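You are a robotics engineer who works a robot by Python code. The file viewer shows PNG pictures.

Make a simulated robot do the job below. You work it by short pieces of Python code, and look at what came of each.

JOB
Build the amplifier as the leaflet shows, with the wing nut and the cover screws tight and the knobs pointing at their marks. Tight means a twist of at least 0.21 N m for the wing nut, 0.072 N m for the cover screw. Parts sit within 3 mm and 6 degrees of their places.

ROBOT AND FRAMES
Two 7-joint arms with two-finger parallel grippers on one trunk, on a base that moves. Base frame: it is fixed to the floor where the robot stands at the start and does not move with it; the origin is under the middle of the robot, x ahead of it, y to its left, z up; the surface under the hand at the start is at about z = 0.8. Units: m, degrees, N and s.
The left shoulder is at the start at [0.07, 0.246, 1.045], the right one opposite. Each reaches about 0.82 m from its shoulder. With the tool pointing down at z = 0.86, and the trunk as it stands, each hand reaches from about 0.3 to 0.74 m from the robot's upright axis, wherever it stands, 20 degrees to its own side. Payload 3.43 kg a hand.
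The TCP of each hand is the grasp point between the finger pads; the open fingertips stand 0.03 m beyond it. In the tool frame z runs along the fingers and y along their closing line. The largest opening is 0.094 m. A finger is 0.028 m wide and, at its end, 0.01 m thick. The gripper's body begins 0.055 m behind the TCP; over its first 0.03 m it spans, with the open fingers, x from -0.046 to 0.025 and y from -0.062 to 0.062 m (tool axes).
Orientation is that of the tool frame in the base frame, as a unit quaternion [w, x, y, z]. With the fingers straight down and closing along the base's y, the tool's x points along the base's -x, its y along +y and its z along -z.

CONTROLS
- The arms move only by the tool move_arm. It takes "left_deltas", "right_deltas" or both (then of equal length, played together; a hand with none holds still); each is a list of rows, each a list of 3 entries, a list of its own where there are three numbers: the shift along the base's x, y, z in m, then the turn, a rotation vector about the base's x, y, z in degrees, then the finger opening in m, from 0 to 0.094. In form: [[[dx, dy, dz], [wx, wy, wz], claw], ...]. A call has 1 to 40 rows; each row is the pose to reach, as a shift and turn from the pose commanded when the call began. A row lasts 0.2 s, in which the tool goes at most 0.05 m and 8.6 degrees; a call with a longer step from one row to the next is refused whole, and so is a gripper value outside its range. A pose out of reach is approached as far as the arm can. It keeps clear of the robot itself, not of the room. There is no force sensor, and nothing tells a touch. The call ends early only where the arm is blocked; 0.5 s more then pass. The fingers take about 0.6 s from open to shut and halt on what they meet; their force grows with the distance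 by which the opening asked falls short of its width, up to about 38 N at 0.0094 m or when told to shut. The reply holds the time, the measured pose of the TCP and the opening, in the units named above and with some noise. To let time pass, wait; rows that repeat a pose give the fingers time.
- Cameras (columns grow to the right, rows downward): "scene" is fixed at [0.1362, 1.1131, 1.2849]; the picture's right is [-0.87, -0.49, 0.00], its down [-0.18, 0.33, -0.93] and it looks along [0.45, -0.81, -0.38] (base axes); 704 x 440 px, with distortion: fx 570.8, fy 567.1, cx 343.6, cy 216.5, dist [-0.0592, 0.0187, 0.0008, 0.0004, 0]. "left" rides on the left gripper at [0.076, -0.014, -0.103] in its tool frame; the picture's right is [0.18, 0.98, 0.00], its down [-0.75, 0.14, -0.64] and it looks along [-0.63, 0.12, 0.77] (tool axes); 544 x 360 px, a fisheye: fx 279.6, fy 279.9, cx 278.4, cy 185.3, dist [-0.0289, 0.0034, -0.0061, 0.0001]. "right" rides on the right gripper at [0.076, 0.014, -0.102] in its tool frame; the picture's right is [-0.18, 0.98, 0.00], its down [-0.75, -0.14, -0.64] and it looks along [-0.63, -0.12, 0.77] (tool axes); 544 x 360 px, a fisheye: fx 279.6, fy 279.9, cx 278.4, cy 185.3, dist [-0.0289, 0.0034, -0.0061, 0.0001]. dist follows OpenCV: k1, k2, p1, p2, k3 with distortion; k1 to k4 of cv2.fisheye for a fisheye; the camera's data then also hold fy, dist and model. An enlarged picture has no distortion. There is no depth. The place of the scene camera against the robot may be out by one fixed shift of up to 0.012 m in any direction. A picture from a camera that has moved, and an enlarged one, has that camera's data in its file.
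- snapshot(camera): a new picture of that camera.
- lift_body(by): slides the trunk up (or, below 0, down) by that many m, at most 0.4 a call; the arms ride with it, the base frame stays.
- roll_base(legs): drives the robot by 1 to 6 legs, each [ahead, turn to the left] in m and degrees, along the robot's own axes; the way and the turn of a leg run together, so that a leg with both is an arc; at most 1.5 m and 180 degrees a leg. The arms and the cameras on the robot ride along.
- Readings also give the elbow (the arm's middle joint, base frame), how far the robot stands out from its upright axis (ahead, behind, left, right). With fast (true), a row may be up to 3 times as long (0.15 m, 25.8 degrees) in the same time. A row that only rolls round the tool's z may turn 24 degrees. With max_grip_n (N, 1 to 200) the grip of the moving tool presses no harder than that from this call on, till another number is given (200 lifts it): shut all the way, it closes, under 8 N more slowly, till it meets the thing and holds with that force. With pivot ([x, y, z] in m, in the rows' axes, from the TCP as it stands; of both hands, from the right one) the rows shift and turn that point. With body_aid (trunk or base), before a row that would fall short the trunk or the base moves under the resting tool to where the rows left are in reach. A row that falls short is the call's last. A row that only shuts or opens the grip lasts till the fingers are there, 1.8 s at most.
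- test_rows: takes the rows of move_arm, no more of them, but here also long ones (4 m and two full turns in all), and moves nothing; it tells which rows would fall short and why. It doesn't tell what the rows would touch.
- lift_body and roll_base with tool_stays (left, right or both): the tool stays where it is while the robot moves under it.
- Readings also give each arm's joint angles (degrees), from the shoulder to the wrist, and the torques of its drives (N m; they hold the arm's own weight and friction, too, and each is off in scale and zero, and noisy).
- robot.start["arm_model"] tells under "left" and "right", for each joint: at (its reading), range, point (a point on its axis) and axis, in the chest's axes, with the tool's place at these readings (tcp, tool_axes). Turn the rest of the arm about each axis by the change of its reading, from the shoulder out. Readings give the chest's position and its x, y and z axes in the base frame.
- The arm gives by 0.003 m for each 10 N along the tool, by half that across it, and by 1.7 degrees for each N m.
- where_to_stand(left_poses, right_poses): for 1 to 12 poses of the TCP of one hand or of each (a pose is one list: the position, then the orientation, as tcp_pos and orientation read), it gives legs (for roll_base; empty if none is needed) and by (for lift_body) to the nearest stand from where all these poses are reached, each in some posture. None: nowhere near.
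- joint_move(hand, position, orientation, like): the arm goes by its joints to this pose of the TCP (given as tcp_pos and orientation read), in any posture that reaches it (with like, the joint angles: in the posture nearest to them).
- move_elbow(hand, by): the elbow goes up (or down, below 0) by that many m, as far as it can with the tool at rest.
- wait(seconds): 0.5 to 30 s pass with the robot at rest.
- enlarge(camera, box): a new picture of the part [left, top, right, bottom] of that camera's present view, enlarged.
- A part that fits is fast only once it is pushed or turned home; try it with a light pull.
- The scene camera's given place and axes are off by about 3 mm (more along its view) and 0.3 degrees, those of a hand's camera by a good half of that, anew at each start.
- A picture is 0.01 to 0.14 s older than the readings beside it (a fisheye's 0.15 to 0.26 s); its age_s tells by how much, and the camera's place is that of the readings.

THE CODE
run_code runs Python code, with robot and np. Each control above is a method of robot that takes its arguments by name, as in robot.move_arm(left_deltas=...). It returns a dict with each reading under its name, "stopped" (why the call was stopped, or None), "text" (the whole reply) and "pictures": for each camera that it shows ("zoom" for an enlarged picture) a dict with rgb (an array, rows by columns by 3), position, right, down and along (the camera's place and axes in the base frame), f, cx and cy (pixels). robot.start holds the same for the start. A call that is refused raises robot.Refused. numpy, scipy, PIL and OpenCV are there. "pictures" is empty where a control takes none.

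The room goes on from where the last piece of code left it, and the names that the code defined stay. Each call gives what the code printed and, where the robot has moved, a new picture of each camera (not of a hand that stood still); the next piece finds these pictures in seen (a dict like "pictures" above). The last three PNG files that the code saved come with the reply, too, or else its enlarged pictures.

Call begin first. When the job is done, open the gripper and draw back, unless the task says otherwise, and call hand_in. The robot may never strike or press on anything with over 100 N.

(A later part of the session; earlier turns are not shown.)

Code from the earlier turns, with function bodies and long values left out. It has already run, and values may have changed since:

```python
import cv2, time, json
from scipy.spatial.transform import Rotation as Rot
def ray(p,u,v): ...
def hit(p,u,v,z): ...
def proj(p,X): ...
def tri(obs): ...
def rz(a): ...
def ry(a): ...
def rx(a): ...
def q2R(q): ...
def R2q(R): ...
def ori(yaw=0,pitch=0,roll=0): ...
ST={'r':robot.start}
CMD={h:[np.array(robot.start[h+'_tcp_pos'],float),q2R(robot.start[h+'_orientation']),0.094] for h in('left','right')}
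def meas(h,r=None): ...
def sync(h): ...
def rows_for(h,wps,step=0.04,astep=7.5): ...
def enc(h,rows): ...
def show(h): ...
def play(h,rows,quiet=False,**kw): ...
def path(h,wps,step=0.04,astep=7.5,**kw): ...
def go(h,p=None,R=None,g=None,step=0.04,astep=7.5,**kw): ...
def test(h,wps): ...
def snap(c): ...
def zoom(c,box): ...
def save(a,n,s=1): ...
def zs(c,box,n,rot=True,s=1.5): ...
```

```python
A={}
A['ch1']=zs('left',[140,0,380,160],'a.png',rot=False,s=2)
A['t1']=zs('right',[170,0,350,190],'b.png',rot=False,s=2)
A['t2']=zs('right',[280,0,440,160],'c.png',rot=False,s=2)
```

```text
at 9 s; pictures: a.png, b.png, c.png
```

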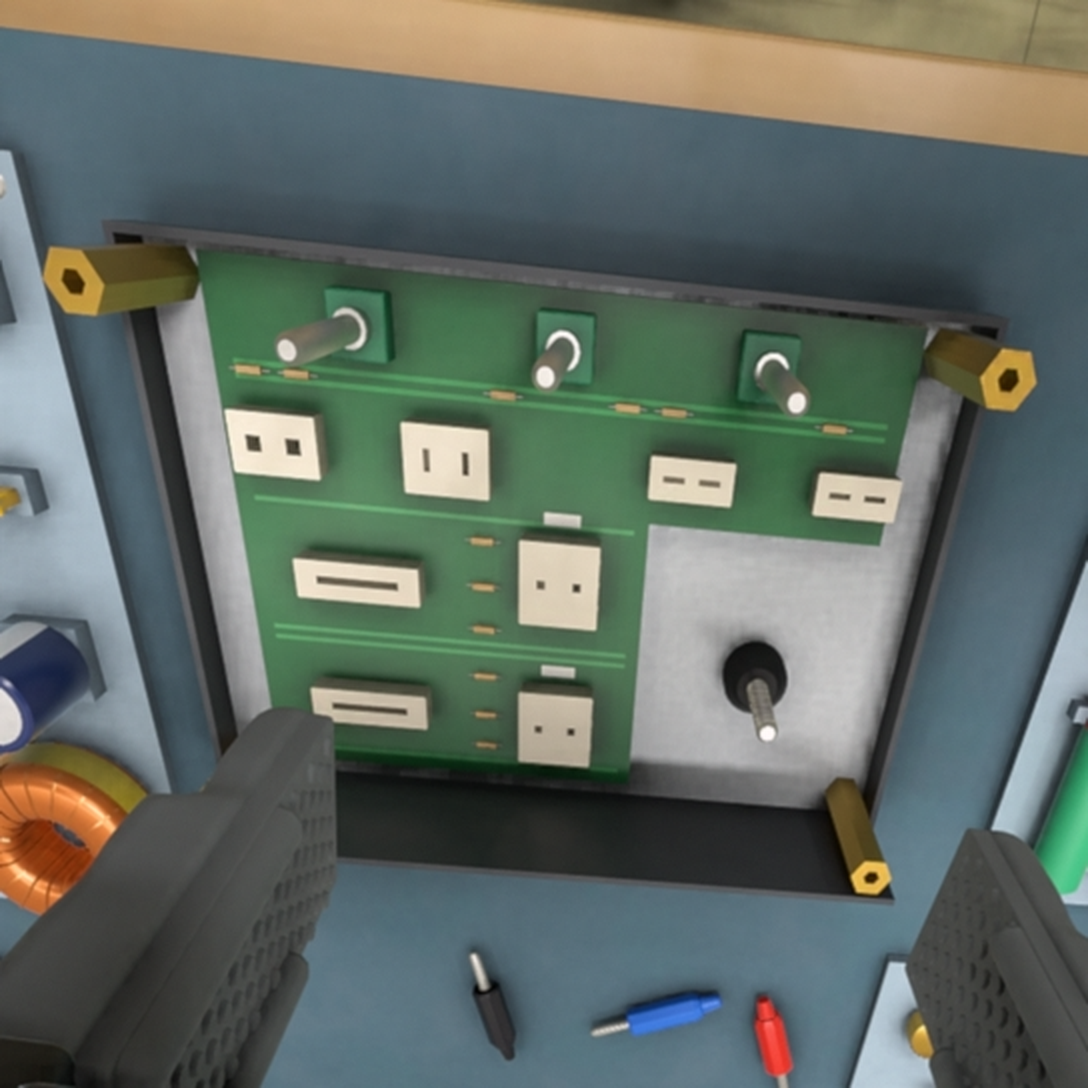

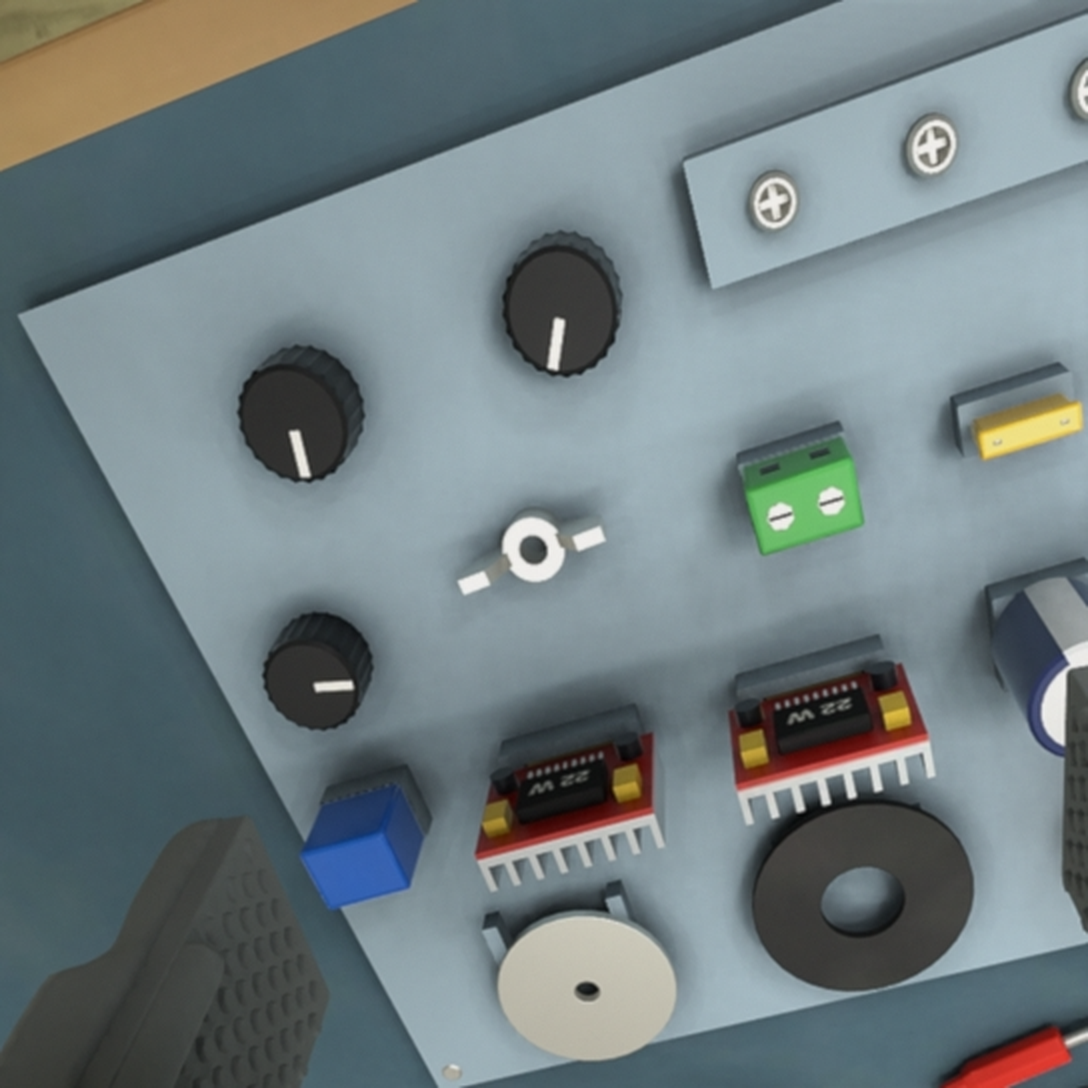

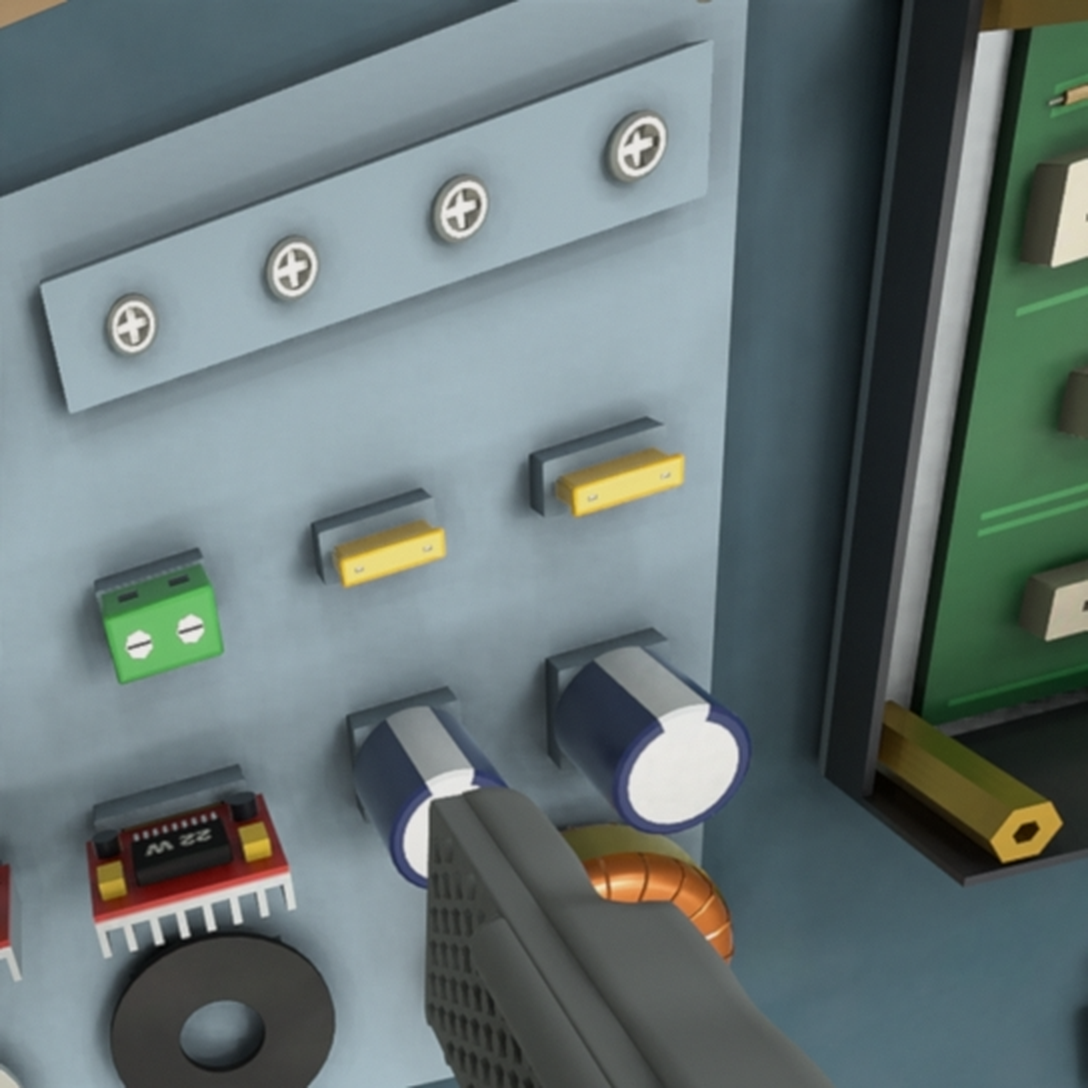

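```python
for i in range(4):
    r=robot.wait(seconds=0.5);ST['r']=r;p,R,g=meas('right');s=robot.snapshot(camera='right');c=s['pictures']['right']
    print(p,r['right_orientation'],c['position'],c['along'],c['right'],R.T@(c['position']-p))
print(s.keys())
print(repr(r['right_tcp_pos']),repr(c['position'].tolist()))
z=zs('scene',[365,160,425,205],'a.png',rot=False,s=1)
z=zs('scene',[410,160,500,220],'b.png',rot=False,s=1.5)
z=zs('scene',[395,185,500,265],'c.png',rot=False,s=1.5)
```

```text
[ 0.4805 -0.1693  0.9811] [0.0, 0.0, 1.0, 0.0] [ 0.4042 -0.1537  1.0865] [ 0.631  -0.1189 -0.7666] [ 0.1838  0.983  -0.0011] [ 0.0763  0.0156 -0.1054]
[ 0.4805 -0.1693  0.9811] [0.0, 0.0, 1.0, 0.0] [ 0.4042 -0.1537  1.0866] [ 0.6311 -0.1189 -0.7666] [ 0.1836  0.983  -0.0013] [ 0.0763  0.0156 -0.1055]
[ 0.4805 -0.1694  0.9811] [0.0, 0.0, 1.0, 0.0] [ 0.4043 -0.1537  1.0866] [ 0.6311 -0.1189 -0.7666] [ 0.1836  0.983  -0.0013] [ 0.0762  0.0157 -0.1055]
[ 0.4805 -0.1694  0.9811] [0.0, 0.0, 1.0, 0.0] [ 0.4043 -0.1537  1.0866] [ 0.6311 -0.1189 -0.7666] [ 0.1836  0.983  -0.0013] [ 0.0762  0.0157 -0.1055]
dict_keys(['stopped', 'text', 'taken', 'pictures'])
[0.4805, -0.1694, 0.9811] [0.4043, -0.1537, 1.0866]
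at 11 s; pictures: scene, a.png, b.png, c.png
```

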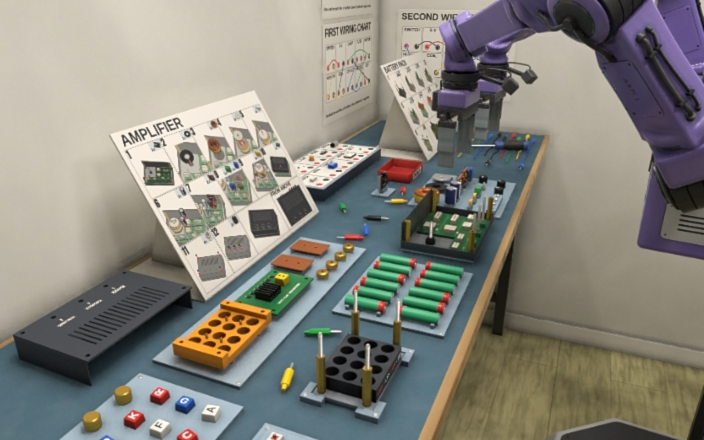

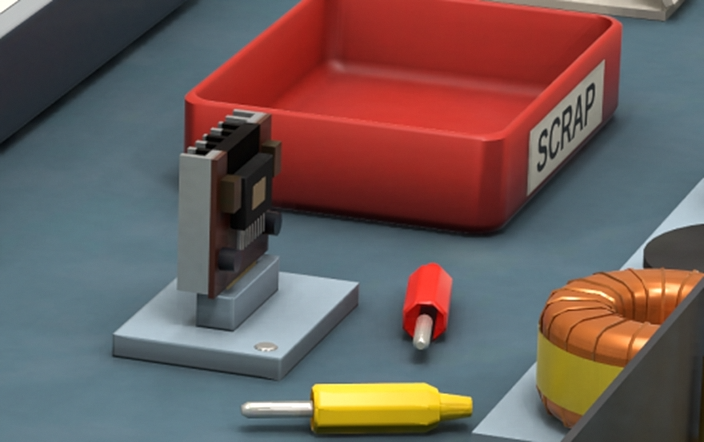

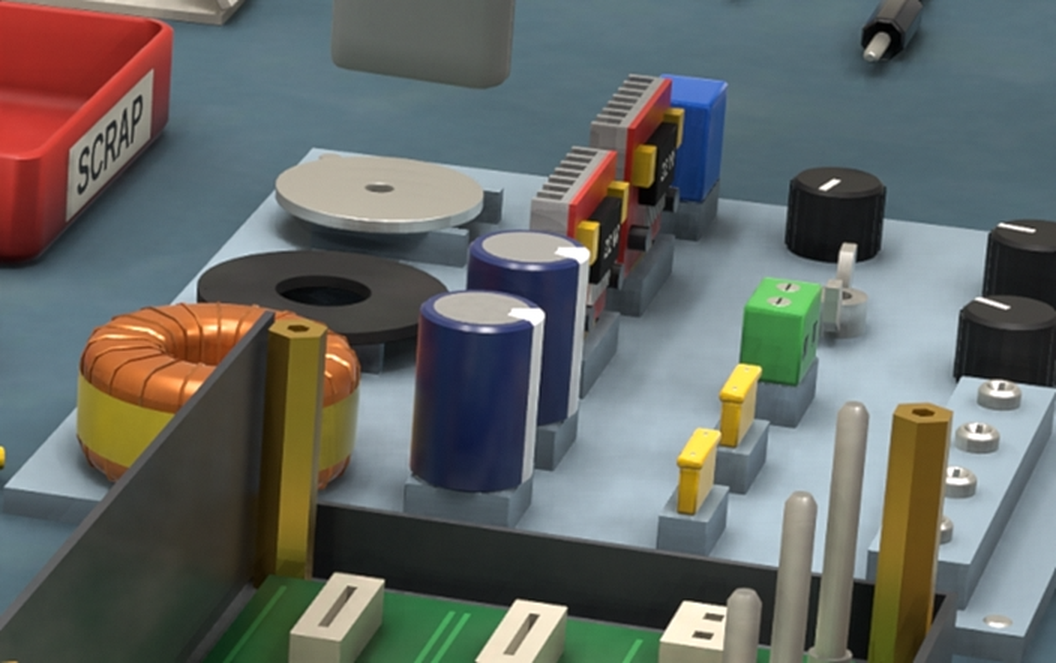

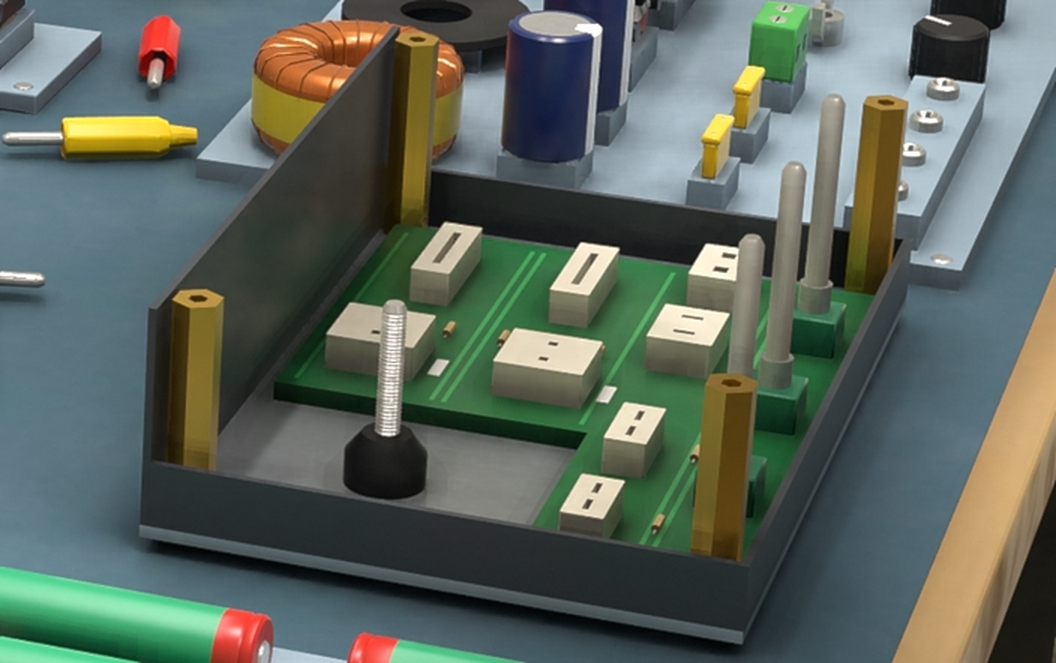

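```python
go('left',[0.50,0.38,1.18],ori(0,0))
def rd():
    r=robot.wait(seconds=0.5);ST['r']=r;return r
def box_at(c,X,half,pic=None):
    pic=pic or snap(c);u,v=proj(pic,X)[0]
    hx=min(half,u,543-u) if False else half
    l=min(max(u-half,0),544-2*half);t=min(max(v-half,0),360-2*half)
    return [l,t,l+2*half,t+2*half],pic
def look(c,X,half):
    b,pic=box_at(c,X,half);z=zoom(c,b);z['full']=pic;z['r']=ST['r'];z['cmd']=[CMD[c][0].copy(),CMD[c][1].copy(),CMD[c][2]];return z
CAL=[]
poses=[([0.47,0.07,0.97],ori(6,0)),([0.44,0.03,0.95],ori(6,0)),([0.44,0.11,0.95],ori(6,0)),([0.42,0.07,1.0],ori(6,0)),([0.45,0.07,0.96],ori(40,0)),([0.45,0.07,0.96],ori(-30,0)),([0.46,0.07,0.96],ori(6,-15)),([0.43,0.07,0.95],ori(6,15))]
go('right',[0.47,-0.05,1.02],ori(6,0))
for p,R in poses:
    go('right',p,R,quiet=True);rd();show('right')
    z=look('right',[0.47,0.075,0.82],115);CAL.append(z)
    c=z['full'];pm,Rm,_=meas('right');print('   cam in tool',Rm.T@(c['position']-pm),Rm.T@c['along'],Rm.T@c['right'])
save(np.vstack([np.hstack([z['rgb'] for z in CAL[:4]]),np.hstack([z['rgb'] for z in CAL[4:]])]),'a.png',0.7)
```

```text
left t 13.0 p [0.4987 0.3808 1.1817] err mm [-1.3  0.8  1.7] aerr [-0.34 -0.    0.11] gap 0.094 q [158.7, 35.9, 29.8, 66.0, 7.1, -133.6, 57.3]
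right t 14.4 p [ 0.4705 -0.0524  1.0235] err mm [ 0.5 -2.4  3.5] aerr [-0.25  0.33 -0.16] gap 0.0939 q [162.0, -7.0, 25.7, 92.5, 21.3, -81.0, 44.5]
right t 16.3 p [0.4694 0.0703 0.9714] err mm [-0.6  0.3  1.4] aerr [ 0.11  0.12 -0.16] gap 0.0939 q [145.3, -13.3, 41.6, 78.2, 8.3, -80.4, 64.1]
   cam in tool [ 0.0748  0.0135 -0.1024] [-0.6292 -0.1198  0.7679] [-0.1843  0.9828  0.0022]
right t 17.8 p [0.4387 0.0312 0.9486] err mm [-1.3  1.2 -1.4] aerr [ 0.11  0.12 -0.16] gap 0.0939 q [151.0, -7.7, 40.7, 94.0, 4.4, -70.4, 60.8]
   cam in tool [ 0.075   0.0142 -0.1041] [-0.6299 -0.1174  0.7677] [-0.1822  0.9833  0.0009]
right t 19.3 p [0.4415 0.1075 0.9511] err mm [ 1.5 -2.5  1.1] aerr [ 0.1   0.35 -0.16] gap 0.0939 q [142.2, -15.2, 48.3, 78.4, 2.0, -78.6, 72.1]
   cam in tool [ 0.0766  0.0157 -0.1023] [-0.6337 -0.1185  0.7645] [-0.1834  0.983   0.0005]
right t 20.8 p [0.4182 0.0696 1.0006] err mm [-1.8 -0.4  0.6] aerr [ 0.1   0.35 -0.16] gap 0.0939 q [150.1, -6.4, 50.7, 87.5, 3.4, -82.1, 73.3]
   cam in tool [ 0.0749  0.0138 -0.102 ] [-0.6345 -0.1159  0.7642] [-0.1809  0.9835 -0.0011]
right t 22.9 p [0.4497 0.0696 0.9622] err mm [-0.3 -0.4  2.2] aerr [ 0.    0.   -0.23] gap 0.0939 q [137.8, -4.0, 54.3, 83.7, -9.7, -82.2, 44.0]
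   cam in tool [ 0.0747  0.0142 -0.1031] [-0.6298 -0.1151  0.7681] [-0.1823  0.9833 -0.002 ]
right t 26.0 p [0.4502 0.0699 0.9594] err mm [ 0.2 -0.1 -0.6] aerr [ 0.    0.   -0.02] gap 0.0939 q [147.6, -12.7, 42.8, 83.8, 6.9, -76.3, 100.5]
   cam in tool [ 0.0754  0.0154 -0.1043] [-0.6302 -0.1182  0.7675] [-0.1855  0.9826 -0.0011]
right t 28.2 p [0.4597 0.0707 0.9605] err mm [-0.3  0.7  0.5] aerr [-0.02 -0.15 -0.1 ] gap 0.0939 q [130.8, -9.7, 49.9, 67.5, 10.0, -101.3, 75.8]
   cam in tool [ 0.0747  0.0149 -0.1025] [-0.6331 -0.117   0.7652] [-0.1816  0.9834  0.0001]
right t 30.1 p [0.4295 0.0699 0.9512] err mm [-0.5 -0.1  1.2] aerr [0.09 0.16 0.26] gap 0.0939 q [153.0, -7.7, 49.6, 99.8, -18.1, -58.1, 76.6]
   cam in tool [ 0.0748  0.0147 -0.1009] [-0.6292 -0.1184  0.7681] [-0.1856  0.9826 -0.0007]
at 30 s; pictures: scene, right, left, a.png
```

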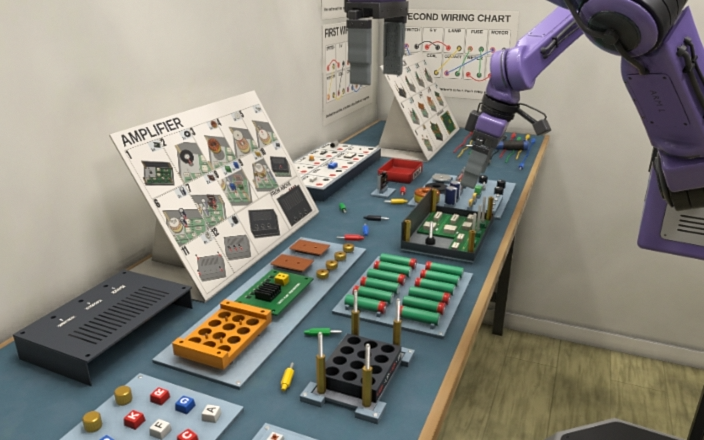

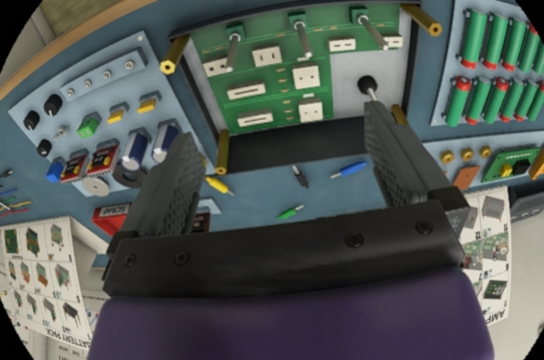

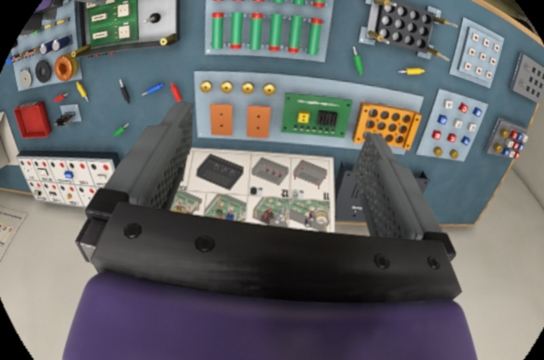

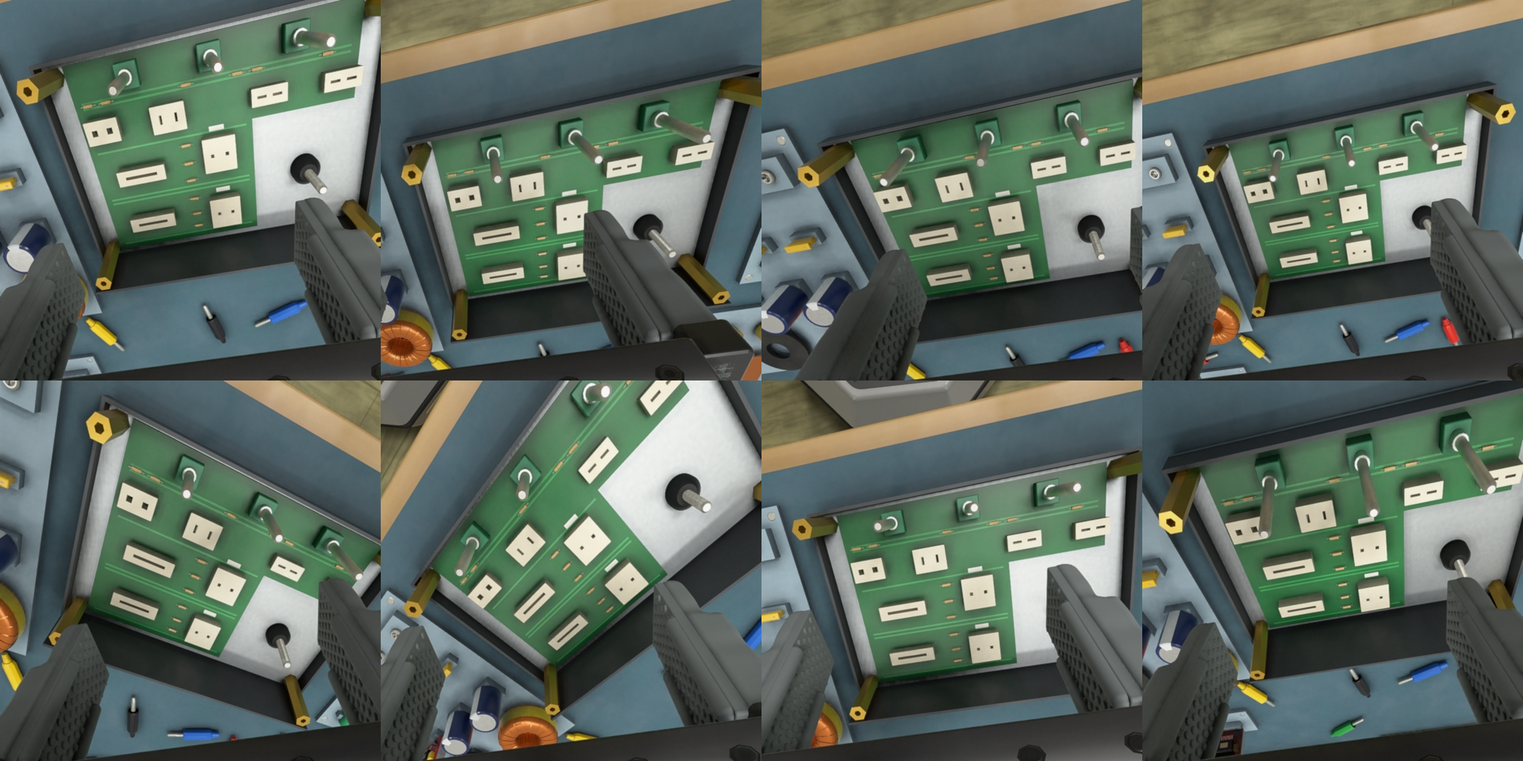

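```python
c1=A['ch1']
def px(u,v,s):return ((u+.5)/s-.5,(v+.5)/s-.5)
for n,a,b in [('t',(253,443),(95,133)),('so',(72,282),(28,91)),('sh',(288,350),(113,90)),('bolt',(767,733),(323,190))]:
    print(n,tri([(c1,*px(*a,2)),(CAL[0],*px(*b,.7))]))
print({k:v for k,v in CAL[0].items() if k not in('rgb','full','r')})
```

```text
t (array([0.4421, 0.02  , 0.8368]), [0.0005, 0.0005])
so (array([0.4124, 0.0033, 0.8809]), [0.001, 0.001])
sh (array([0.4147, 0.0438, 0.8865]), [0.0009, 0.0009])
bolt (array([0.4838, 0.1596, 0.8512]), [0.0002, 0.0002])
{'position': array([0.3938, 0.0759, 1.074 ]), 'right': array([ 0.0833,  0.9965, -0.0005]), 'down': array([ 0.7667, -0.0638,  0.6388]), 'along': array([ 0.6365, -0.0536, -0.7693]), 'f': 506.2, 'cx': 256.2, 'cy': 448.7, 'age_s': 0.168, 'cmd': [array([0.47, 0.07, 0.97]), array([[-0.9945, -0.1045,  0.    ],
       [-0.1045,  0.9945,  0.    ],
       [ 0.    ,  0.    , -1.    ]]), 0.094]}
at 30 s; pictures: none, as the robot has not moved
```

```python
from scipy import ndimage as ndi
from scipy.optimize import least_squares
F0={'t1':((253,443),.8368,'d'),'t2':((292,446),.8368,'d'),'r1':((426,460),.8368,'d'),'r2':((465,463),.8368,'d'),'fa1':((674,480),.8368,'d'),'fa2':((709,483),.8368,'d'),'fb1':((840,496),.8368,'d'),'fb2':((874,499),.8368,'d'),'m1':((357,583),.8368,'d'),'m2':((370,709),.8368,'d'),'c1a':((540,585),.8368,'d'),'c1b':((576,588),.8368,'d'),'c2a':((537,729),.8368,'d'),'c2b':((570,732),.8368,'d'),
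'soFR':((72,282),.881,'d'),'soFL':((1009,380),.881,'d'),'soBL':((871,877),.881,'d')}
FP={k:hit(c1,*px(*v[0],2),v[1]) for k,v in F0.items()}
def blobs(rgb):
    g=rgb.astype(float).max(2)
    g=rgb[:,:,0].astype(float)
    k=int(max(9,rgb.shape[0]//28))|1
    cl=ndi.grey_closing(g,size=(k,k));d=(cl-g)
    m=(d>0.3*cl)&(cl>140)&(d>45)
    lab,n=ndi.label(m);out=[]
    for i,sl in enumerate(ndi.find_objects(lab)):
        mm=lab==i+1;a=mm.sum()
        if a<4 or a>1500:continue
        md=ndi.binary_dilation(mm,iterations=2);ring=ndi.binary_dilation(mm,iterations=4)&~md
        if np.percentile(g[ring],10)<0.72*np.median(cl[mm]):continue
        bg=np.median(g[ring]);w=np.clip(bg-g,0,None)*md;w=np.clip(w,0,np.percentile(w[mm],70));ys,xs=np.nonzero(md);ww=w[ys,xs]
        out.append(((xs*ww).sum()/ww.sum(),(ys*ww).sum()/ww.sum(),a))
    return np.array(out)
def match(z,FP,tol=14):
    B=blobs(z['rgb']);names=list(FP);P=proj(z,[FP[k] for k in names])
    best=None
    for p in P:
        for b in B:
            s=b[:2]-p
            if np.linalg.norm(s)>tol:continue
            D=np.linalg.norm(P[:,None]+s-B[None,:,:2],axis=2);sc=np.exp(-(D.min(1)/3)**2).sum()
            if best is None or sc>best[0]:best=(sc,D)
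    D=best[1];return {k:B[D[i].argmin(),:2] for i,k in enumerate(names) if D[i].min()<5}
ims=[]
for z in CAL:
    z['m']=match(z,FP);print(len(z['m']),list(z['m']))
    a=z['rgb'].copy()
    for k,(u,v) in z['m'].items():cv2.circle(a,(int(round(u)),int(round(v))),6,(255,0,0),1)
    ims.append(a)
save(np.vstack([np.hstack(ims[:4]),np.hstack(ims[4:])]),'a.png',0.7)
```

```text
12 ['t1', 't2', 'r1', 'r2', 'fa1', 'fa2', 'm1', 'm2', 'c1a', 'c1b', 'c2a', 'c2b']
13 ['t1', 't2', 'r1', 'r2', 'fa1', 'fa2', 'm1', 'm2', 'c1a', 'c1b', 'c2a', 'c2b', 'soFR']
14 ['t1', 't2', 'r1', 'r2', 'fa1', 'fa2', 'fb1', 'fb2', 'm1', 'm2', 'c1a', 'c1b', 'c2a', 'c2b']
15 ['t1', 't2', 'r1', 'r2', 'fa1', 'fa2', 'fb1', 'fb2', 'm1', 'm2', 'c1a', 'c1b', 'c2a', 'c2b', 'soFR']
12 ['t1', 't2', 'r1', 'r2', 'fa1', 'fa2', 'm1', 'm2', 'c1a', 'c1b', 'c2a', 'c2b']
13 ['t1', 't2', 'r1', 'r2', 'fa1', 'fa2', 'fb1', 'm1', 'm2', 'c1a', 'c1b', 'c2a', 'c2b']
12 ['t1', 't2', 'r1', 'r2', 'fa1', 'fa2', 'm1', 'm2', 'c1a', 'c1b', 'c2a', 'c2b']
11 ['t1', 'r1', 'r2', 'fa1', 'fa2', 'm1', 'm2', 'c1a', 'c1b', 'c2a', 'c2b']
at 30 s; pictures: a.png
```

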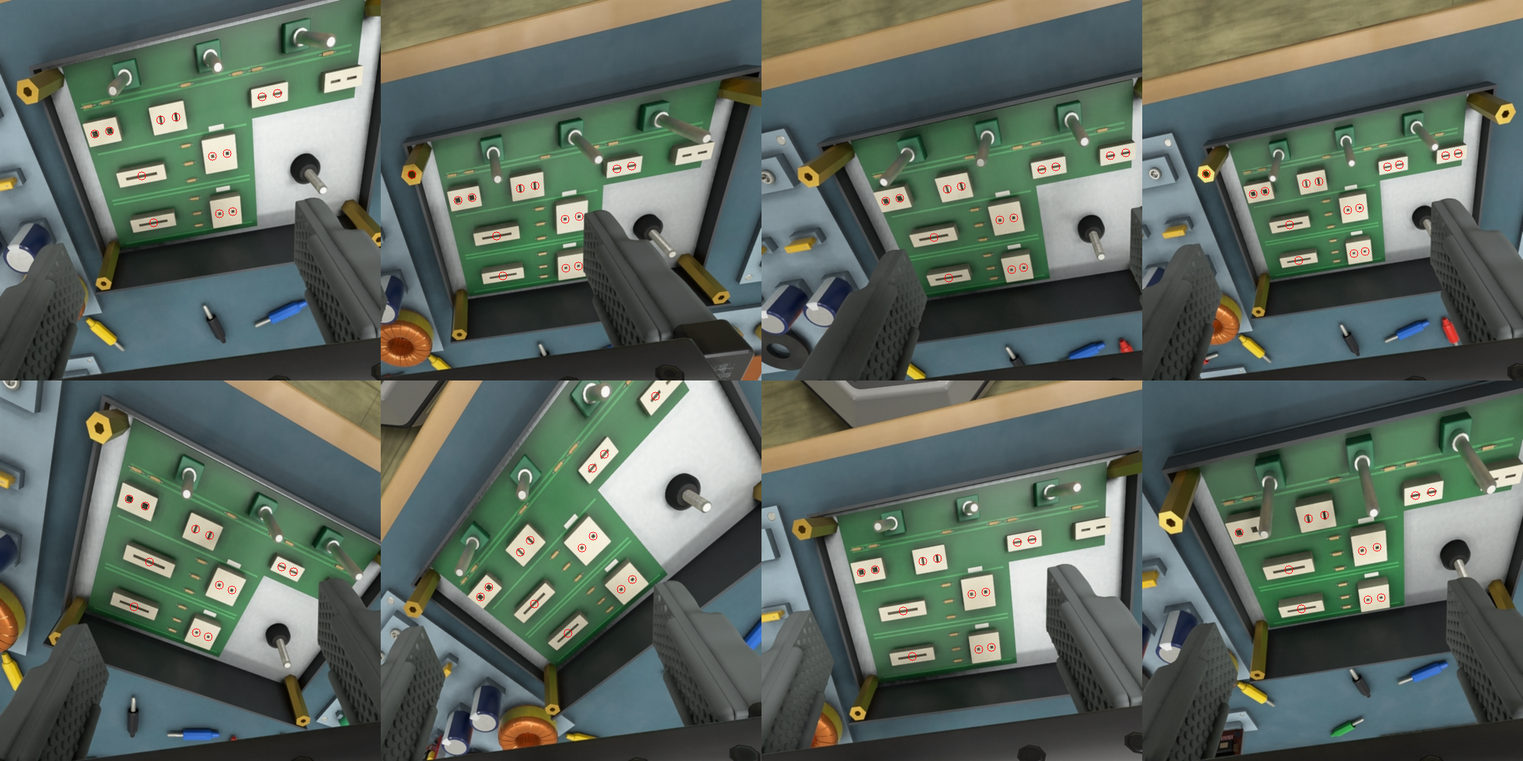

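```python
def Rc(p):
    M=np.stack([p['right'],p['down'],p['along']],1);U,_,V=np.linalg.svd(M);return U@V
def rv(v):return Rot.from_rotvec(v).as_matrix()
# nominal mount
Rn=np.mean([meas('right',z['r'])[1].T@Rc(z['full']) for z in CAL],0);U,_,V=np.linalg.svd(Rn);Rn=U@V
tn=np.mean([meas('right',z['r'])[1].T@(z['full']['position']-meas('right',z['r'])[0]) for z in CAL],0)
print(Rn,tn)
def campose(z,src):
    if src=='cam':return np.array(z['full']['position']),Rc(z['full'])
    p,R=(meas('right',z['r'])[:2] if src=='tcp' else z['cmd'][:2]);return p+R@tn,R@Rn
def pin(z,o,Rz,X):
    c=(X-o)@Rz;return c[...,:2]/c[...,2:]*z['f']+[z['cx'],z['cy']]
def BA(views,src,sig=None):
    names=[k for k in FP if sum(k in z['m'] for z in views)>=3]
    def res(x):
        X=x[6:6+3*len(names)].reshape(-1,3);out=[]
        for j,z in enumerate(views):
            o,R=campose(z,src);Rr=Rc(z['full']).T@Rc(z)
            o=o+R@x[:3];R=R@rv(x[3:6])
            if sig:
                e=x[6+3*len(names)+6*j:][:6];o=o+e[:3];R=rv(e[3:])@R;out+=list(e[:3]/sig[0]*.2)+list(e[3:]/sig[1]*.2)
            for i,k in enumerate(names):
                if k in z['m']:out+=list(pin(z,o,R@Rr,X[i])-z['m'][k])
        out+=list(x[:3]/.002*.2)+list(x[3:6]/.004*.2)
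        return np.array(out)
    x0=np.r_[np.zeros(6),np.array([FP[k] for k in names]).ravel(),np.zeros(6*len(views) if sig else 0)]
    s=least_squares(res,x0,x_scale=1e-3,loss='soft_l1')
    print(src,'rms',np.sqrt(np.mean(s.fun**2)),'dt mm',s.x[:3]*1e3,'dr deg',np.degrees(s.x[3:6]))
    X=dict(zip(names,s.x[6:6+3*len(names)].reshape(-1,3)))
    if sig:
        E=s.x[6+3*len(names):].reshape(-1,6);print(np.c_[E[:,:3]*1e3,np.degrees(E[:,3:])].round(2))
    return s,X
for src in('cam','tcp','cmd'):
    s,X=BA(CAL,src);print(X['c1a'],X['t1'])
for src in('cam','cmd'):
    s,X=BA(CAL,src,(0.001,0.002));print(X['c1a'],X['t1'])
```

```text
[[-0.1832 -0.7537 -0.6312]
 [ 0.9831 -0.1406 -0.1175]
 [-0.0002 -0.642   0.7667]] [ 0.0751  0.0145 -0.1027]
cam rms 1.0251837374305768 dt mm [-5.6849  0.7709  4.1979] dr deg [0.2715 0.8292 0.5945]
[0.4677 0.0924 0.8195] [0.4477 0.0168 0.819 ]
tcp rms 0.8781417296099544 dt mm [-4.1081 -4.7587  0.9744] dr deg [-1.157   0.4375  0.7642]
[0.4668 0.0922 0.8226] [0.4465 0.0173 0.8217]
cmd rms 1.0689588990053625 dt mm [-1.2267 10.3533 -2.6904] dr deg [ 1.5664  0.1661 -0.3765]
[0.4674 0.0929 0.8224] [0.4478 0.0156 0.8229]
cam rms 0.06966825375917822 dt mm [-1.0007  0.6966  0.7786] dr deg [-0.136   0.0108  0.0928]
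[[-0.08  1.17 -0.24  0.06 -0.04  0.1 ]
 [ 0.21 -0.5  -0.25 -0.03 -0.   -0.08]
 [ 0.52  0.1  -0.31  0.01  0.02  0.03]
 [-0.18  0.59  0.27  0.05  0.02 -0.08]
 [ 0.38 -0.12 -0.94  0.03 -0.   -0.02]
 [-0.2  -0.   -0.78 -0.01 -0.03  0.05]
 [-0.27 -0.45  0.51 -0.06 -0.    0.03]
 [-0.36 -0.76  1.82 -0.03  0.02 -0.02]]
[0.4682 0.0928 0.8204] [0.4479 0.0167 0.8205]
cmd rms 0.07723917059639752 dt mm [-0.9601  0.4136 -0.5518] dr deg [-0.1001  0.0416  0.1242]
[[-0.28  0.38  0.16  0.02  0.01 -0.02]
 [-0.64  0.26 -0.99 -0.    0.06 -0.06]
 [ 0.9  -1.11 -0.03 -0.05  0.01 -0.05]
 [-0.94  0.08 -0.06  0.03  0.05 -0.04]
 [ 0.35  0.14  0.65  0.08 -0.03 -0.08]
 [ 0.06  0.42 -0.5  -0.   -0.07 -0.02]
 [ 0.61  0.41 -0.07 -0.03 -0.11  0.14]
 [-0.05 -0.61  0.83 -0.03  0.08  0.14]]
[0.4676 0.0932 0.8204] [0.4474 0.0169 0.8206]
at 30 s; pictures: none, as the robot has not moved
```

```python
def BA2(views,FPi,fixmount=None,wcam=(0.0007,0.001),wcmd=(0.0006,0.0015)):
    names=[k for k in FPi if sum(k in z['m'] for z in views)>=2];n=len(names)
    def pose(z,e):
        o,R=campose(z,'cam');return o+e[:3],rv(e[3:])@R
    def res(x):
        X=x[6:6+3*n].reshape(-1,3);out=[]
        for j,z in enumerate(views):
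            o,R=pose(z,x[6+3*n+6*j:][:6]);Rr=Rc(z['full']).T@Rc(z)
            for src,w in(('cam',wcam),('cmd',wcmd),('tcp',(0.001,0.003))):
                o2,R2=campose(z,src);o2=o2+R2@x[:3];R2=R2@rv(x[3:6])
                out+=list((o-o2)/w[0])+list(Rot.from_matrix(R@R2.T).as_rotvec()/w[1])
            for i,k in enumerate(names):
                if k in z['m']:out+=list((pin(z,o,R@Rr,X[i])-z['m'][k])/z.get('sig',{}).get(k,0.15))
        out+=list(x[:3]/.0015)+list(x[3:6]/.003)
        return np.array(out)
    x0=np.r_[np.zeros(6),np.array([FPi[k] for k in names]).ravel(),np.zeros(6*len(views))]
    s=least_squares(res,x0,x_scale=1e-3,loss='soft_l1',f_scale=2)
    print('rms',np.sqrt(np.mean(s.fun**2)),'dt mm',s.x[:3]*1e3,'dr deg',np.degrees(s.x[3:6]))
    for j,z in enumerate(views):
        o,R=pose(z,s.x[6+3*n+6*j:][:6]);z['o']=o;z['Rf']=R;z['R']=R@Rc(z['full']).T@Rc(z)
    return s,dict(zip(names,s.x[6:6+3*n].reshape(-1,3)))
s,X=BA2(CAL,FP)
row=np.array([X[k] for k in('t1','t2','r1','r2','fa1','fa2','fb1','fb2')])
print(np.degrees(np.arctan2(-(row[-1]-row[0])[0],(row[-1]-row[0])[1])), np.degrees(np.arctan2(*(X['m2']-X['m1'])[[1,0]])),np.degrees(np.arctan2(*(X['c2a']+X['c2b']-X['c1a']-X['c1b'])[[1,0]])))
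YAW=np.degrees(np.arctan2(*(X['c2a']+X['c2b']-X['c1a']-X['c1b']+2*(X['m2']-X['m1']))[[1,0]]))
O=(X['c1a']+X['c1b'])/2;O[2]=0.8
for k,v in X.items():print(k,(rz(-YAW)@(v-O)*1000).round(2))
print(O,YAW)
```

```text
rms 0.6864841415150997 dt mm [-1.1487  0.6059  0.4128] dr deg [-0.1151  0.0026  0.0743]
6.269952986087034 5.667003099472643 5.90268000426433
t1 [-27.74 -78.58  20.97]
t2 [-27.81 -68.63  21.08]
r1 [-27.83 -34.84  20.97]
r2 [-27.84 -24.88  20.92]
fa1 [-28.96  29.11  20.85]
fa2 [-28.97  38.47  20.81]
fb1 [-28.98  72.99  20.5 ]
fb2 [-29.08  82.25  20.72]
m1 [  4.16 -55.69  20.59]
m2 [ 40.29 -55.77  20.09]
c1a [ 0.   -4.97 20.72]
c1b [-0.    4.97 20.67]
c2a [41.77 -4.9  20.73]
c2b [41.81  5.06 20.61]
soFR [-60.71 -95.25  62.56]
[0.4672 0.0976 0.8   ] 5.793390296243547
at 30 s; pictures: none, as the robot has not moved
```

```python
YAW=5.8;RW=rz(YAW);OW=np.array([0.4672,0.0976,0.8])
def W(x,y=None,z=None):
    v=np.array(x if y is None else [x,y,z],float);return OW+(v/1000)@RW.T
def iW(X):return ((np.array(X)-OW)@RW)*1000
def pose_of(z):
    return (z['o'],z['R']) if 'o' in z else (np.array(z['position']),Rc(z))
def pj(z,X):
    o,R=pose_of(z);return pin(z,o,R,np.array(X,float))
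def hitw(z,u,v,h):
    o,R=pose_of(z);d=R@np.array([(u-z['cx'])/z['f'],(v-z['cy'])/z['f'],1]);return iW(o+d*((0.8+h/1000)-o[2])/d[2])
def ortho(z,h,xr,yr,s=5,grid=10,name=None):
    xs=np.arange(xr[0],xr[1],1/s);ys=np.arange(yr[0],yr[1],1/s)
    G=np.stack([*np.meshgrid(xs,ys,indexing='ij'),np.full((len(xs),len(ys)),h)],-1)
    uv=pj(z,W(G)).astype(np.float32)
    a=cv2.remap(z['rgb'],uv[...,0],uv[...,1],cv2.INTER_CUBIC)
    if grid:
        b=a.copy()
        for x in range(int(np.ceil(xr[0]/grid)*grid),int(xr[1]),grid):
            r=int(round((x-xr[0])*s));cv2.line(b,(0,r),(b.shape[1],r),(255,0,255),1);cv2.putText(a,str(x),(2,r-2),0,0.4,(255,255,0),1);cv2.putText(b,str(x),(2,r-2),0,0.4,(255,255,0),1)
        for y in range(int(np.ceil(yr[0]/grid)*grid),int(yr[1]),grid):
            c=int(round((y-yr[0])*s));cv2.line(b,(c,0),(c,b.shape[0]),(255,0,255),1);cv2.putText(a,str(y),(c+2,12),0,0.4,(255,255,0),1);cv2.putText(b,str(y),(c+2,12),0,0.4,(255,255,0),1)
        a=(0.65*a+0.35*b).astype(np.uint8)
    if name:save(a,name)
    return a
ortho(CAL[6],20.7,(-85,85),(-115,115),s=6,name='a.png');
```

```text
at 30 s; pictures: a.png
```

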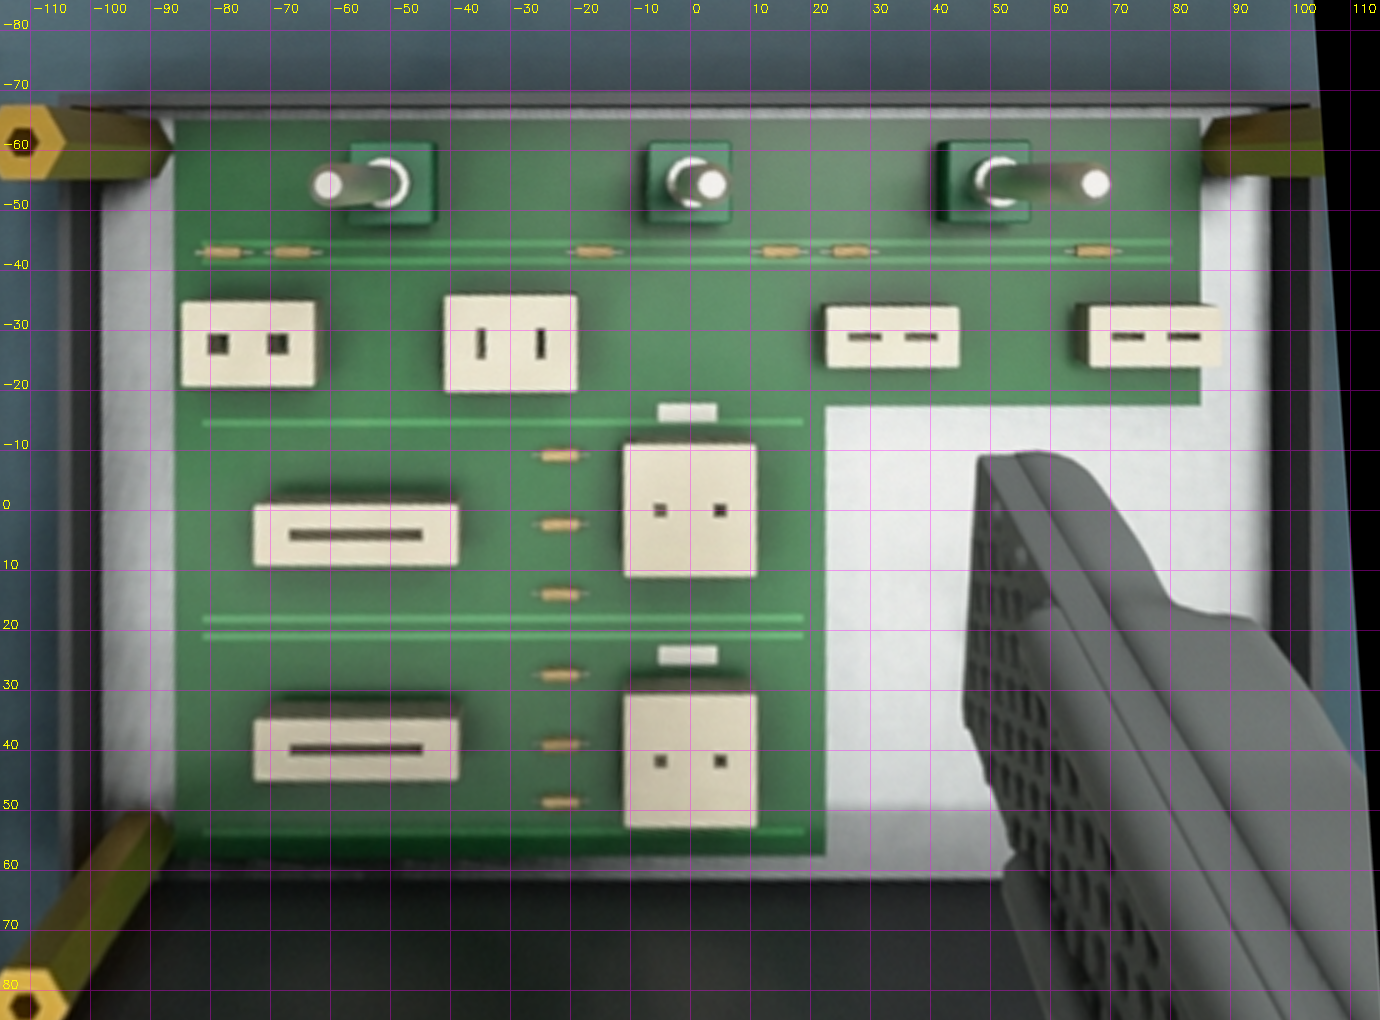

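```python
HS=20.7
def seg(a,b,n,pol=0,ds=1.0,m=0.6):
    a=np.array(a,float);b=np.array(b,float);L=np.linalg.norm(b-a);k=max(1,int((L-2*m)/ds)+1)
    t=np.linspace(m,L-m,k)/L if k>1 else np.array([.5]);P=a+(b-a)*t[:,None]
    return np.c_[P,np.tile((b-a)/L,(k,1)),np.tile(n,(k,1)),np.full(k,pol)]
def rect(cx,cy,z,dx,dy,pol=-1,ds=1.0,m=0.8,sides='fbrl'):
    a,b=dx/2,dy/2;o=[]
    if 'f' in sides:o.append(seg([cx-a,cy-b,z],[cx-a,cy+b,z],[-1,0,0],pol,ds,m))
    if 'b' in sides:o.append(seg([cx+a,cy-b,z],[cx+a,cy+b,z],[1,0,0],pol,ds,m))
    if 'r' in sides:o.append(seg([cx-a,cy-b,z],[cx+a,cy-b,z],[0,-1,0],pol,ds,m))
    if 'l' in sides:o.append(seg([cx-a,cy+b,z],[cx+a,cy+b,z],[0,1,0],pol,ds,m))
    return np.vstack(o)
def circ(cx,cy,z,r,pol=-1,n=40,a0=0,a1=360):
    t=np.radians(a0+(a1-a0)*(np.arange(n)+.5)/n);c,s=np.cos(t),np.sin(t);o=np.zeros(n)
    return np.c_[cx+r*c,cy+r*s,o+z,-s,c,o,c,s,o,o+pol]
SOCK={'c1':(0,0,22,22),'c2':(42,0,22,22),'m1':(4,-56,10,34),'m2':(40,-56,10,34),'t':(-28,-74,14,22),'r':(-28,-30,16,22),'fa':(-29,34,10,22),'fb':(-29,78,10,22)}
def sockmodel(keys=None):return np.vstack([rect(x,y,HS,dx,dy) for k,(x,y,dx,dy) in SOCK.items() if keys is None or k in keys])
def prep(z):
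    if 'g' not in z:z['g']=cv2.GaussianBlur(z['rgb'].astype(np.float32),(0,0),0.7)
    return z['g']
def edges(z,o,R,M,rng,thr=6):
    g=prep(z);H,Wd=g.shape[:2]
    P=pin(z,o,R,W(M[:,:3]));T=pin(z,o,R,W(M[:,:3]+.05*M[:,3:6]))-P;Nn=pin(z,o,R,W(M[:,:3]+.05*M[:,6:9]))-P
    T/=np.linalg.norm(T,axis=1)[:,None]+1e-12;n=np.c_[-T[:,1],T[:,0]];n*=np.where((n*Nn).sum(1)<0,-1,1)[:,None]
    s=np.arange(-rng-1,rng+1.01,0.5);pr=0
    for k in(-1.5,0,1.5):
        Q=(P[:,None]+n[:,None]*s[None,:,None]+k*T[:,None]).astype(np.float32)
        pr=pr+cv2.remap(g,Q[...,0],Q[...,1],cv2.INTER_CUBIC,borderMode=cv2.BORDER_REPLICATE)/3
    d=pr[:,2:]-pr[:,:-2];s=s[1:-1];pol=M[:,9:10]
    d=np.where(pol==0,np.sqrt((d**2).mean(2)),d.mean(2)*pol)
    pk=np.zeros_like(d);pk[:,1:-1]=np.where((d[:,1:-1]>=d[:,:-2])&(d[:,1:-1]>=d[:,2:]),d[:,1:-1],0)
    i=np.clip((pk*np.exp(-.5*(s/(rng*.9))**2)).argmax(1),1,len(s)-2);j=np.arange(len(M))
    a,b,c=d[j,i-1],d[j,i],d[j,i+1];off=s[i]+.5*np.clip(.5*(a-c)/(a-2*b+c-1e-9),-1,1)
    Q=P+n*off[:,None];ok=(pk[j,i]>thr)&(P[:,0]>4)&(P[:,0]<Wd-5)&(P[:,1]>4)&(P[:,1]<H-5)
    return Q,n,ok
def Rrel(z):return Rc(z['full']).T@Rc(z)
MT=np.array([-1.15,0.6,0.4])/1000;MR=rv(np.radians([-0.115,0.0,0.074]))
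MOUNT={'right':(MT,MR),'left':(np.zeros(3),np.eye(3))}
def prior(z):
    o,R=campose(z,'cam');t,r=MOUNT[z.get('cam','right')];return o+R@t,R@r
def locate(zs_,M,init=None,rngs=(1.8,1.0,0.5,0.35),sp=(0.0008,0.001),verbose=True,thr=6):
    if isinstance(zs_,dict):zs_=[zs_]
    o0,R0_=prior(zs_[0]);x=np.zeros(6);Rr=[Rrel(z) for z in zs_]
    cen=W(M[:,:3]).mean(0)
    if init is not None:x=np.r_[init[0]-o0,Rot.from_matrix(init[1]@R0_.T).as_rotvec()]
    for rg in rngs:
        o,R=o0+x[:3],rv(x[3:])@R0_;obs=[]
        for z,rr in zip(zs_,Rr):
            rng=max(2.0,rg/1000*z['f']/np.linalg.norm(cen-o));Q,n,ok=edges(z,o,R@rr,M,rng,thr);obs.append((Q[ok],n[ok],W(M[ok,:3]),rng))
        def res(x):
            o,R=o0+x[:3],rv(x[3:])@R0_
            return np.concatenate([((pin(z,o,R@rr,Xw)-Q)*n).sum(1)/max(0.5,rng/6) for z,rr,(Q,n,Xw,rng) in zip(zs_,Rr,obs)]+[x[:3]/sp[0],x[3:]/sp[1]])
        s=least_squares(res,x,x_scale=1e-3,loss='cauchy');x=s.x
    o,R=o0+x[:3],rv(x[3:])@R0_
    for z,rr,ob in zip(zs_,Rr,obs):z['o']=o;z['Rf']=R;z['R']=R@rr;z['dbg']=ob[0]
    f=s.fun[:-6]
    if verbose:print('loc n',len(f),'inl',int((abs(f)<1.5).sum()),'med',np.median(abs(f)).round(2),'d mm',(x[:3]*1e3).round(2),'deg',np.degrees(x[3:]).round(2))
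    return o,R
for z in CAL:
    locate(z,sockmodel())
    o2,R2=campose(z,'cmd');o2=o2+R2@MT;R2=R2@MR;o3,R3=campose(z,'tcp');o3=o3+R3@MT
    print('      vs cmd',((z['o']-o2)*1e3).round(2),np.degrees(Rot.from_matrix(z['Rf']@R2.T).as_rotvec()).round(2),'vs tcp',((z['o']-o3)*1e3).round(2))
```

```text
loc n 593 inl 593 med 0.42 d mm [-0.07  0.8   0.62] deg [0.15 0.02 0.02]
      vs cmd [-0.04  0.08  1.9 ] [ 0.13  0.26 -0.2 ] vs tcp [ 0.33 -0.23  0.33]
loc n 565 inl 564 med 0.39 d mm [-0.15 -1.24  0.33] deg [ 0.11 -0.01 -0.08]
      vs cmd [-1.02 -0.36  0.51] [ 0.17  0.21 -0.18] vs tcp [ 0.05 -1.57  1.74]
loc n 586 inl 586 med 0.41 d mm [0.33 0.21 0.29] deg [ 0.02  0.03 -0.05]
      vs cmd [ 0.86 -1.31  1.48] [ 0.07  0.19 -0.21] vs tcp [-1.28  1.16 -0.09]
loc n 595 inl 595 med 0.4 d mm [-0.24  0.8   1.23] deg [ 0.04  0.07 -0.17]
      vs cmd [-1.11 -0.32  1.61] [ 0.17  0.2  -0.19] vs tcp [0.04 0.05 0.54]
loc n 536 inl 536 med 0.4 d mm [-0.05 -0.11 -0.24] deg [ 0.05  0.01 -0.12]
      vs cmd [ 0.05 -0.27  2.34] [ 0.08  0.18 -0.29] vs tcp [ 0.5  -0.14  0.14]
loc n 570 inl 570 med 0.46 d mm [-0.02 -0.17 -0.06] deg [-0.01  0.04 -0.03]
      vs cmd [0.36 0.67 0.92] [ 0.08  0.06 -0.18] vs tcp [0.14 0.75 1.52]
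loc n 585 inl 585 med 0.39 d mm [-0.36 -0.74  1.15] deg [ 0.01  0.04 -0.04]
      vs cmd [-0.61  0.5   1.2 ] [-0.02 -0.24 -0.03] vs tcp [-0.01 -0.33  0.83]
loc n 561 inl 557 med 0.4 d mm [-1.09 -0.94  2.36] deg [ 0.02 -0.08 -0.05]
      vs cmd [-0.66 -1.35  2.18] [0.18 0.21 0.08] vs tcp [-0.37 -0.67  0.71]
at 30 s; pictures: none, as the robot has not moved
```

```python
HS=20.0
def view(c,targets,settle=False):
    if settle:rd()
    pic=snap(c);out=[]
    for Xw,half in targets:
        b,_=box_at(c,W(Xw),half,pic);z=zoom(c,b);z['full']=pic;z['r']=ST['r'];z['cam']=c;z['cmd']=[CMD[c][0].copy(),CMD[c][1].copy(),CMD[c][2]];out.append(z)
    return out
def share(zs_,o,R):
    for z in zs_:z['o']=o;z['Rf']=R;z['R']=R@Rrel(z)
def ow(yaw=0,pitch=0,roll=0):return ori(YAW+yaw,pitch,roll)
go('right',W(0,-60,200),ow(0,0),quiet=True)
TV=[]
for p,R in [((10,-130,170),ow(0,-15)),((50,-190,170),ow(0,-15)),((-20,-190,160),ow(0,0)),((40,-270,170),ow(20,-15)),((20,-120,150),ow(-25,0))]:
    go('right',W(p),R,quiet=True)
    v=view('right',[((0,-30,20),75),((-30,-175,20),65),((25,-165,25),65),((80,-175,20),65),((-20,-280,20),65),((50,-270,25),65)],True)
    o,Rf=locate(v[0],sockmodel());share(v,o,Rf);TV.append(v)
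save(np.vstack([np.hstack([z['rgb'] for z in TV[1][:3]]),np.hstack([z['rgb'] for z in TV[1][3:]])]),'a.png',0.9)
```

```text
loc n 511 inl 507 med 0.39 d mm [ 1.    0.13 -1.17] deg [ 0.04  0.01 -0.11]
loc n 207 inl 205 med 0.38 d mm [-1.39  0.4  -0.38] deg [0.   0.02 0.05]
loc n 596 inl 596 med 0.39 d mm [-0.65  0.08 -0.92] deg [ 0.03 -0.02 -0.17]
loc n 596 inl 596 med 0.46 d mm [ 0.01  0.91 -0.31] deg [ 0.03 -0.   -0.09]
loc n 391 inl 391 med 0.37 d mm [0.23 1.14 0.15] deg [ 0.01 -0.01 -0.12]
at 40 s; pictures: scene, right, a.png
```

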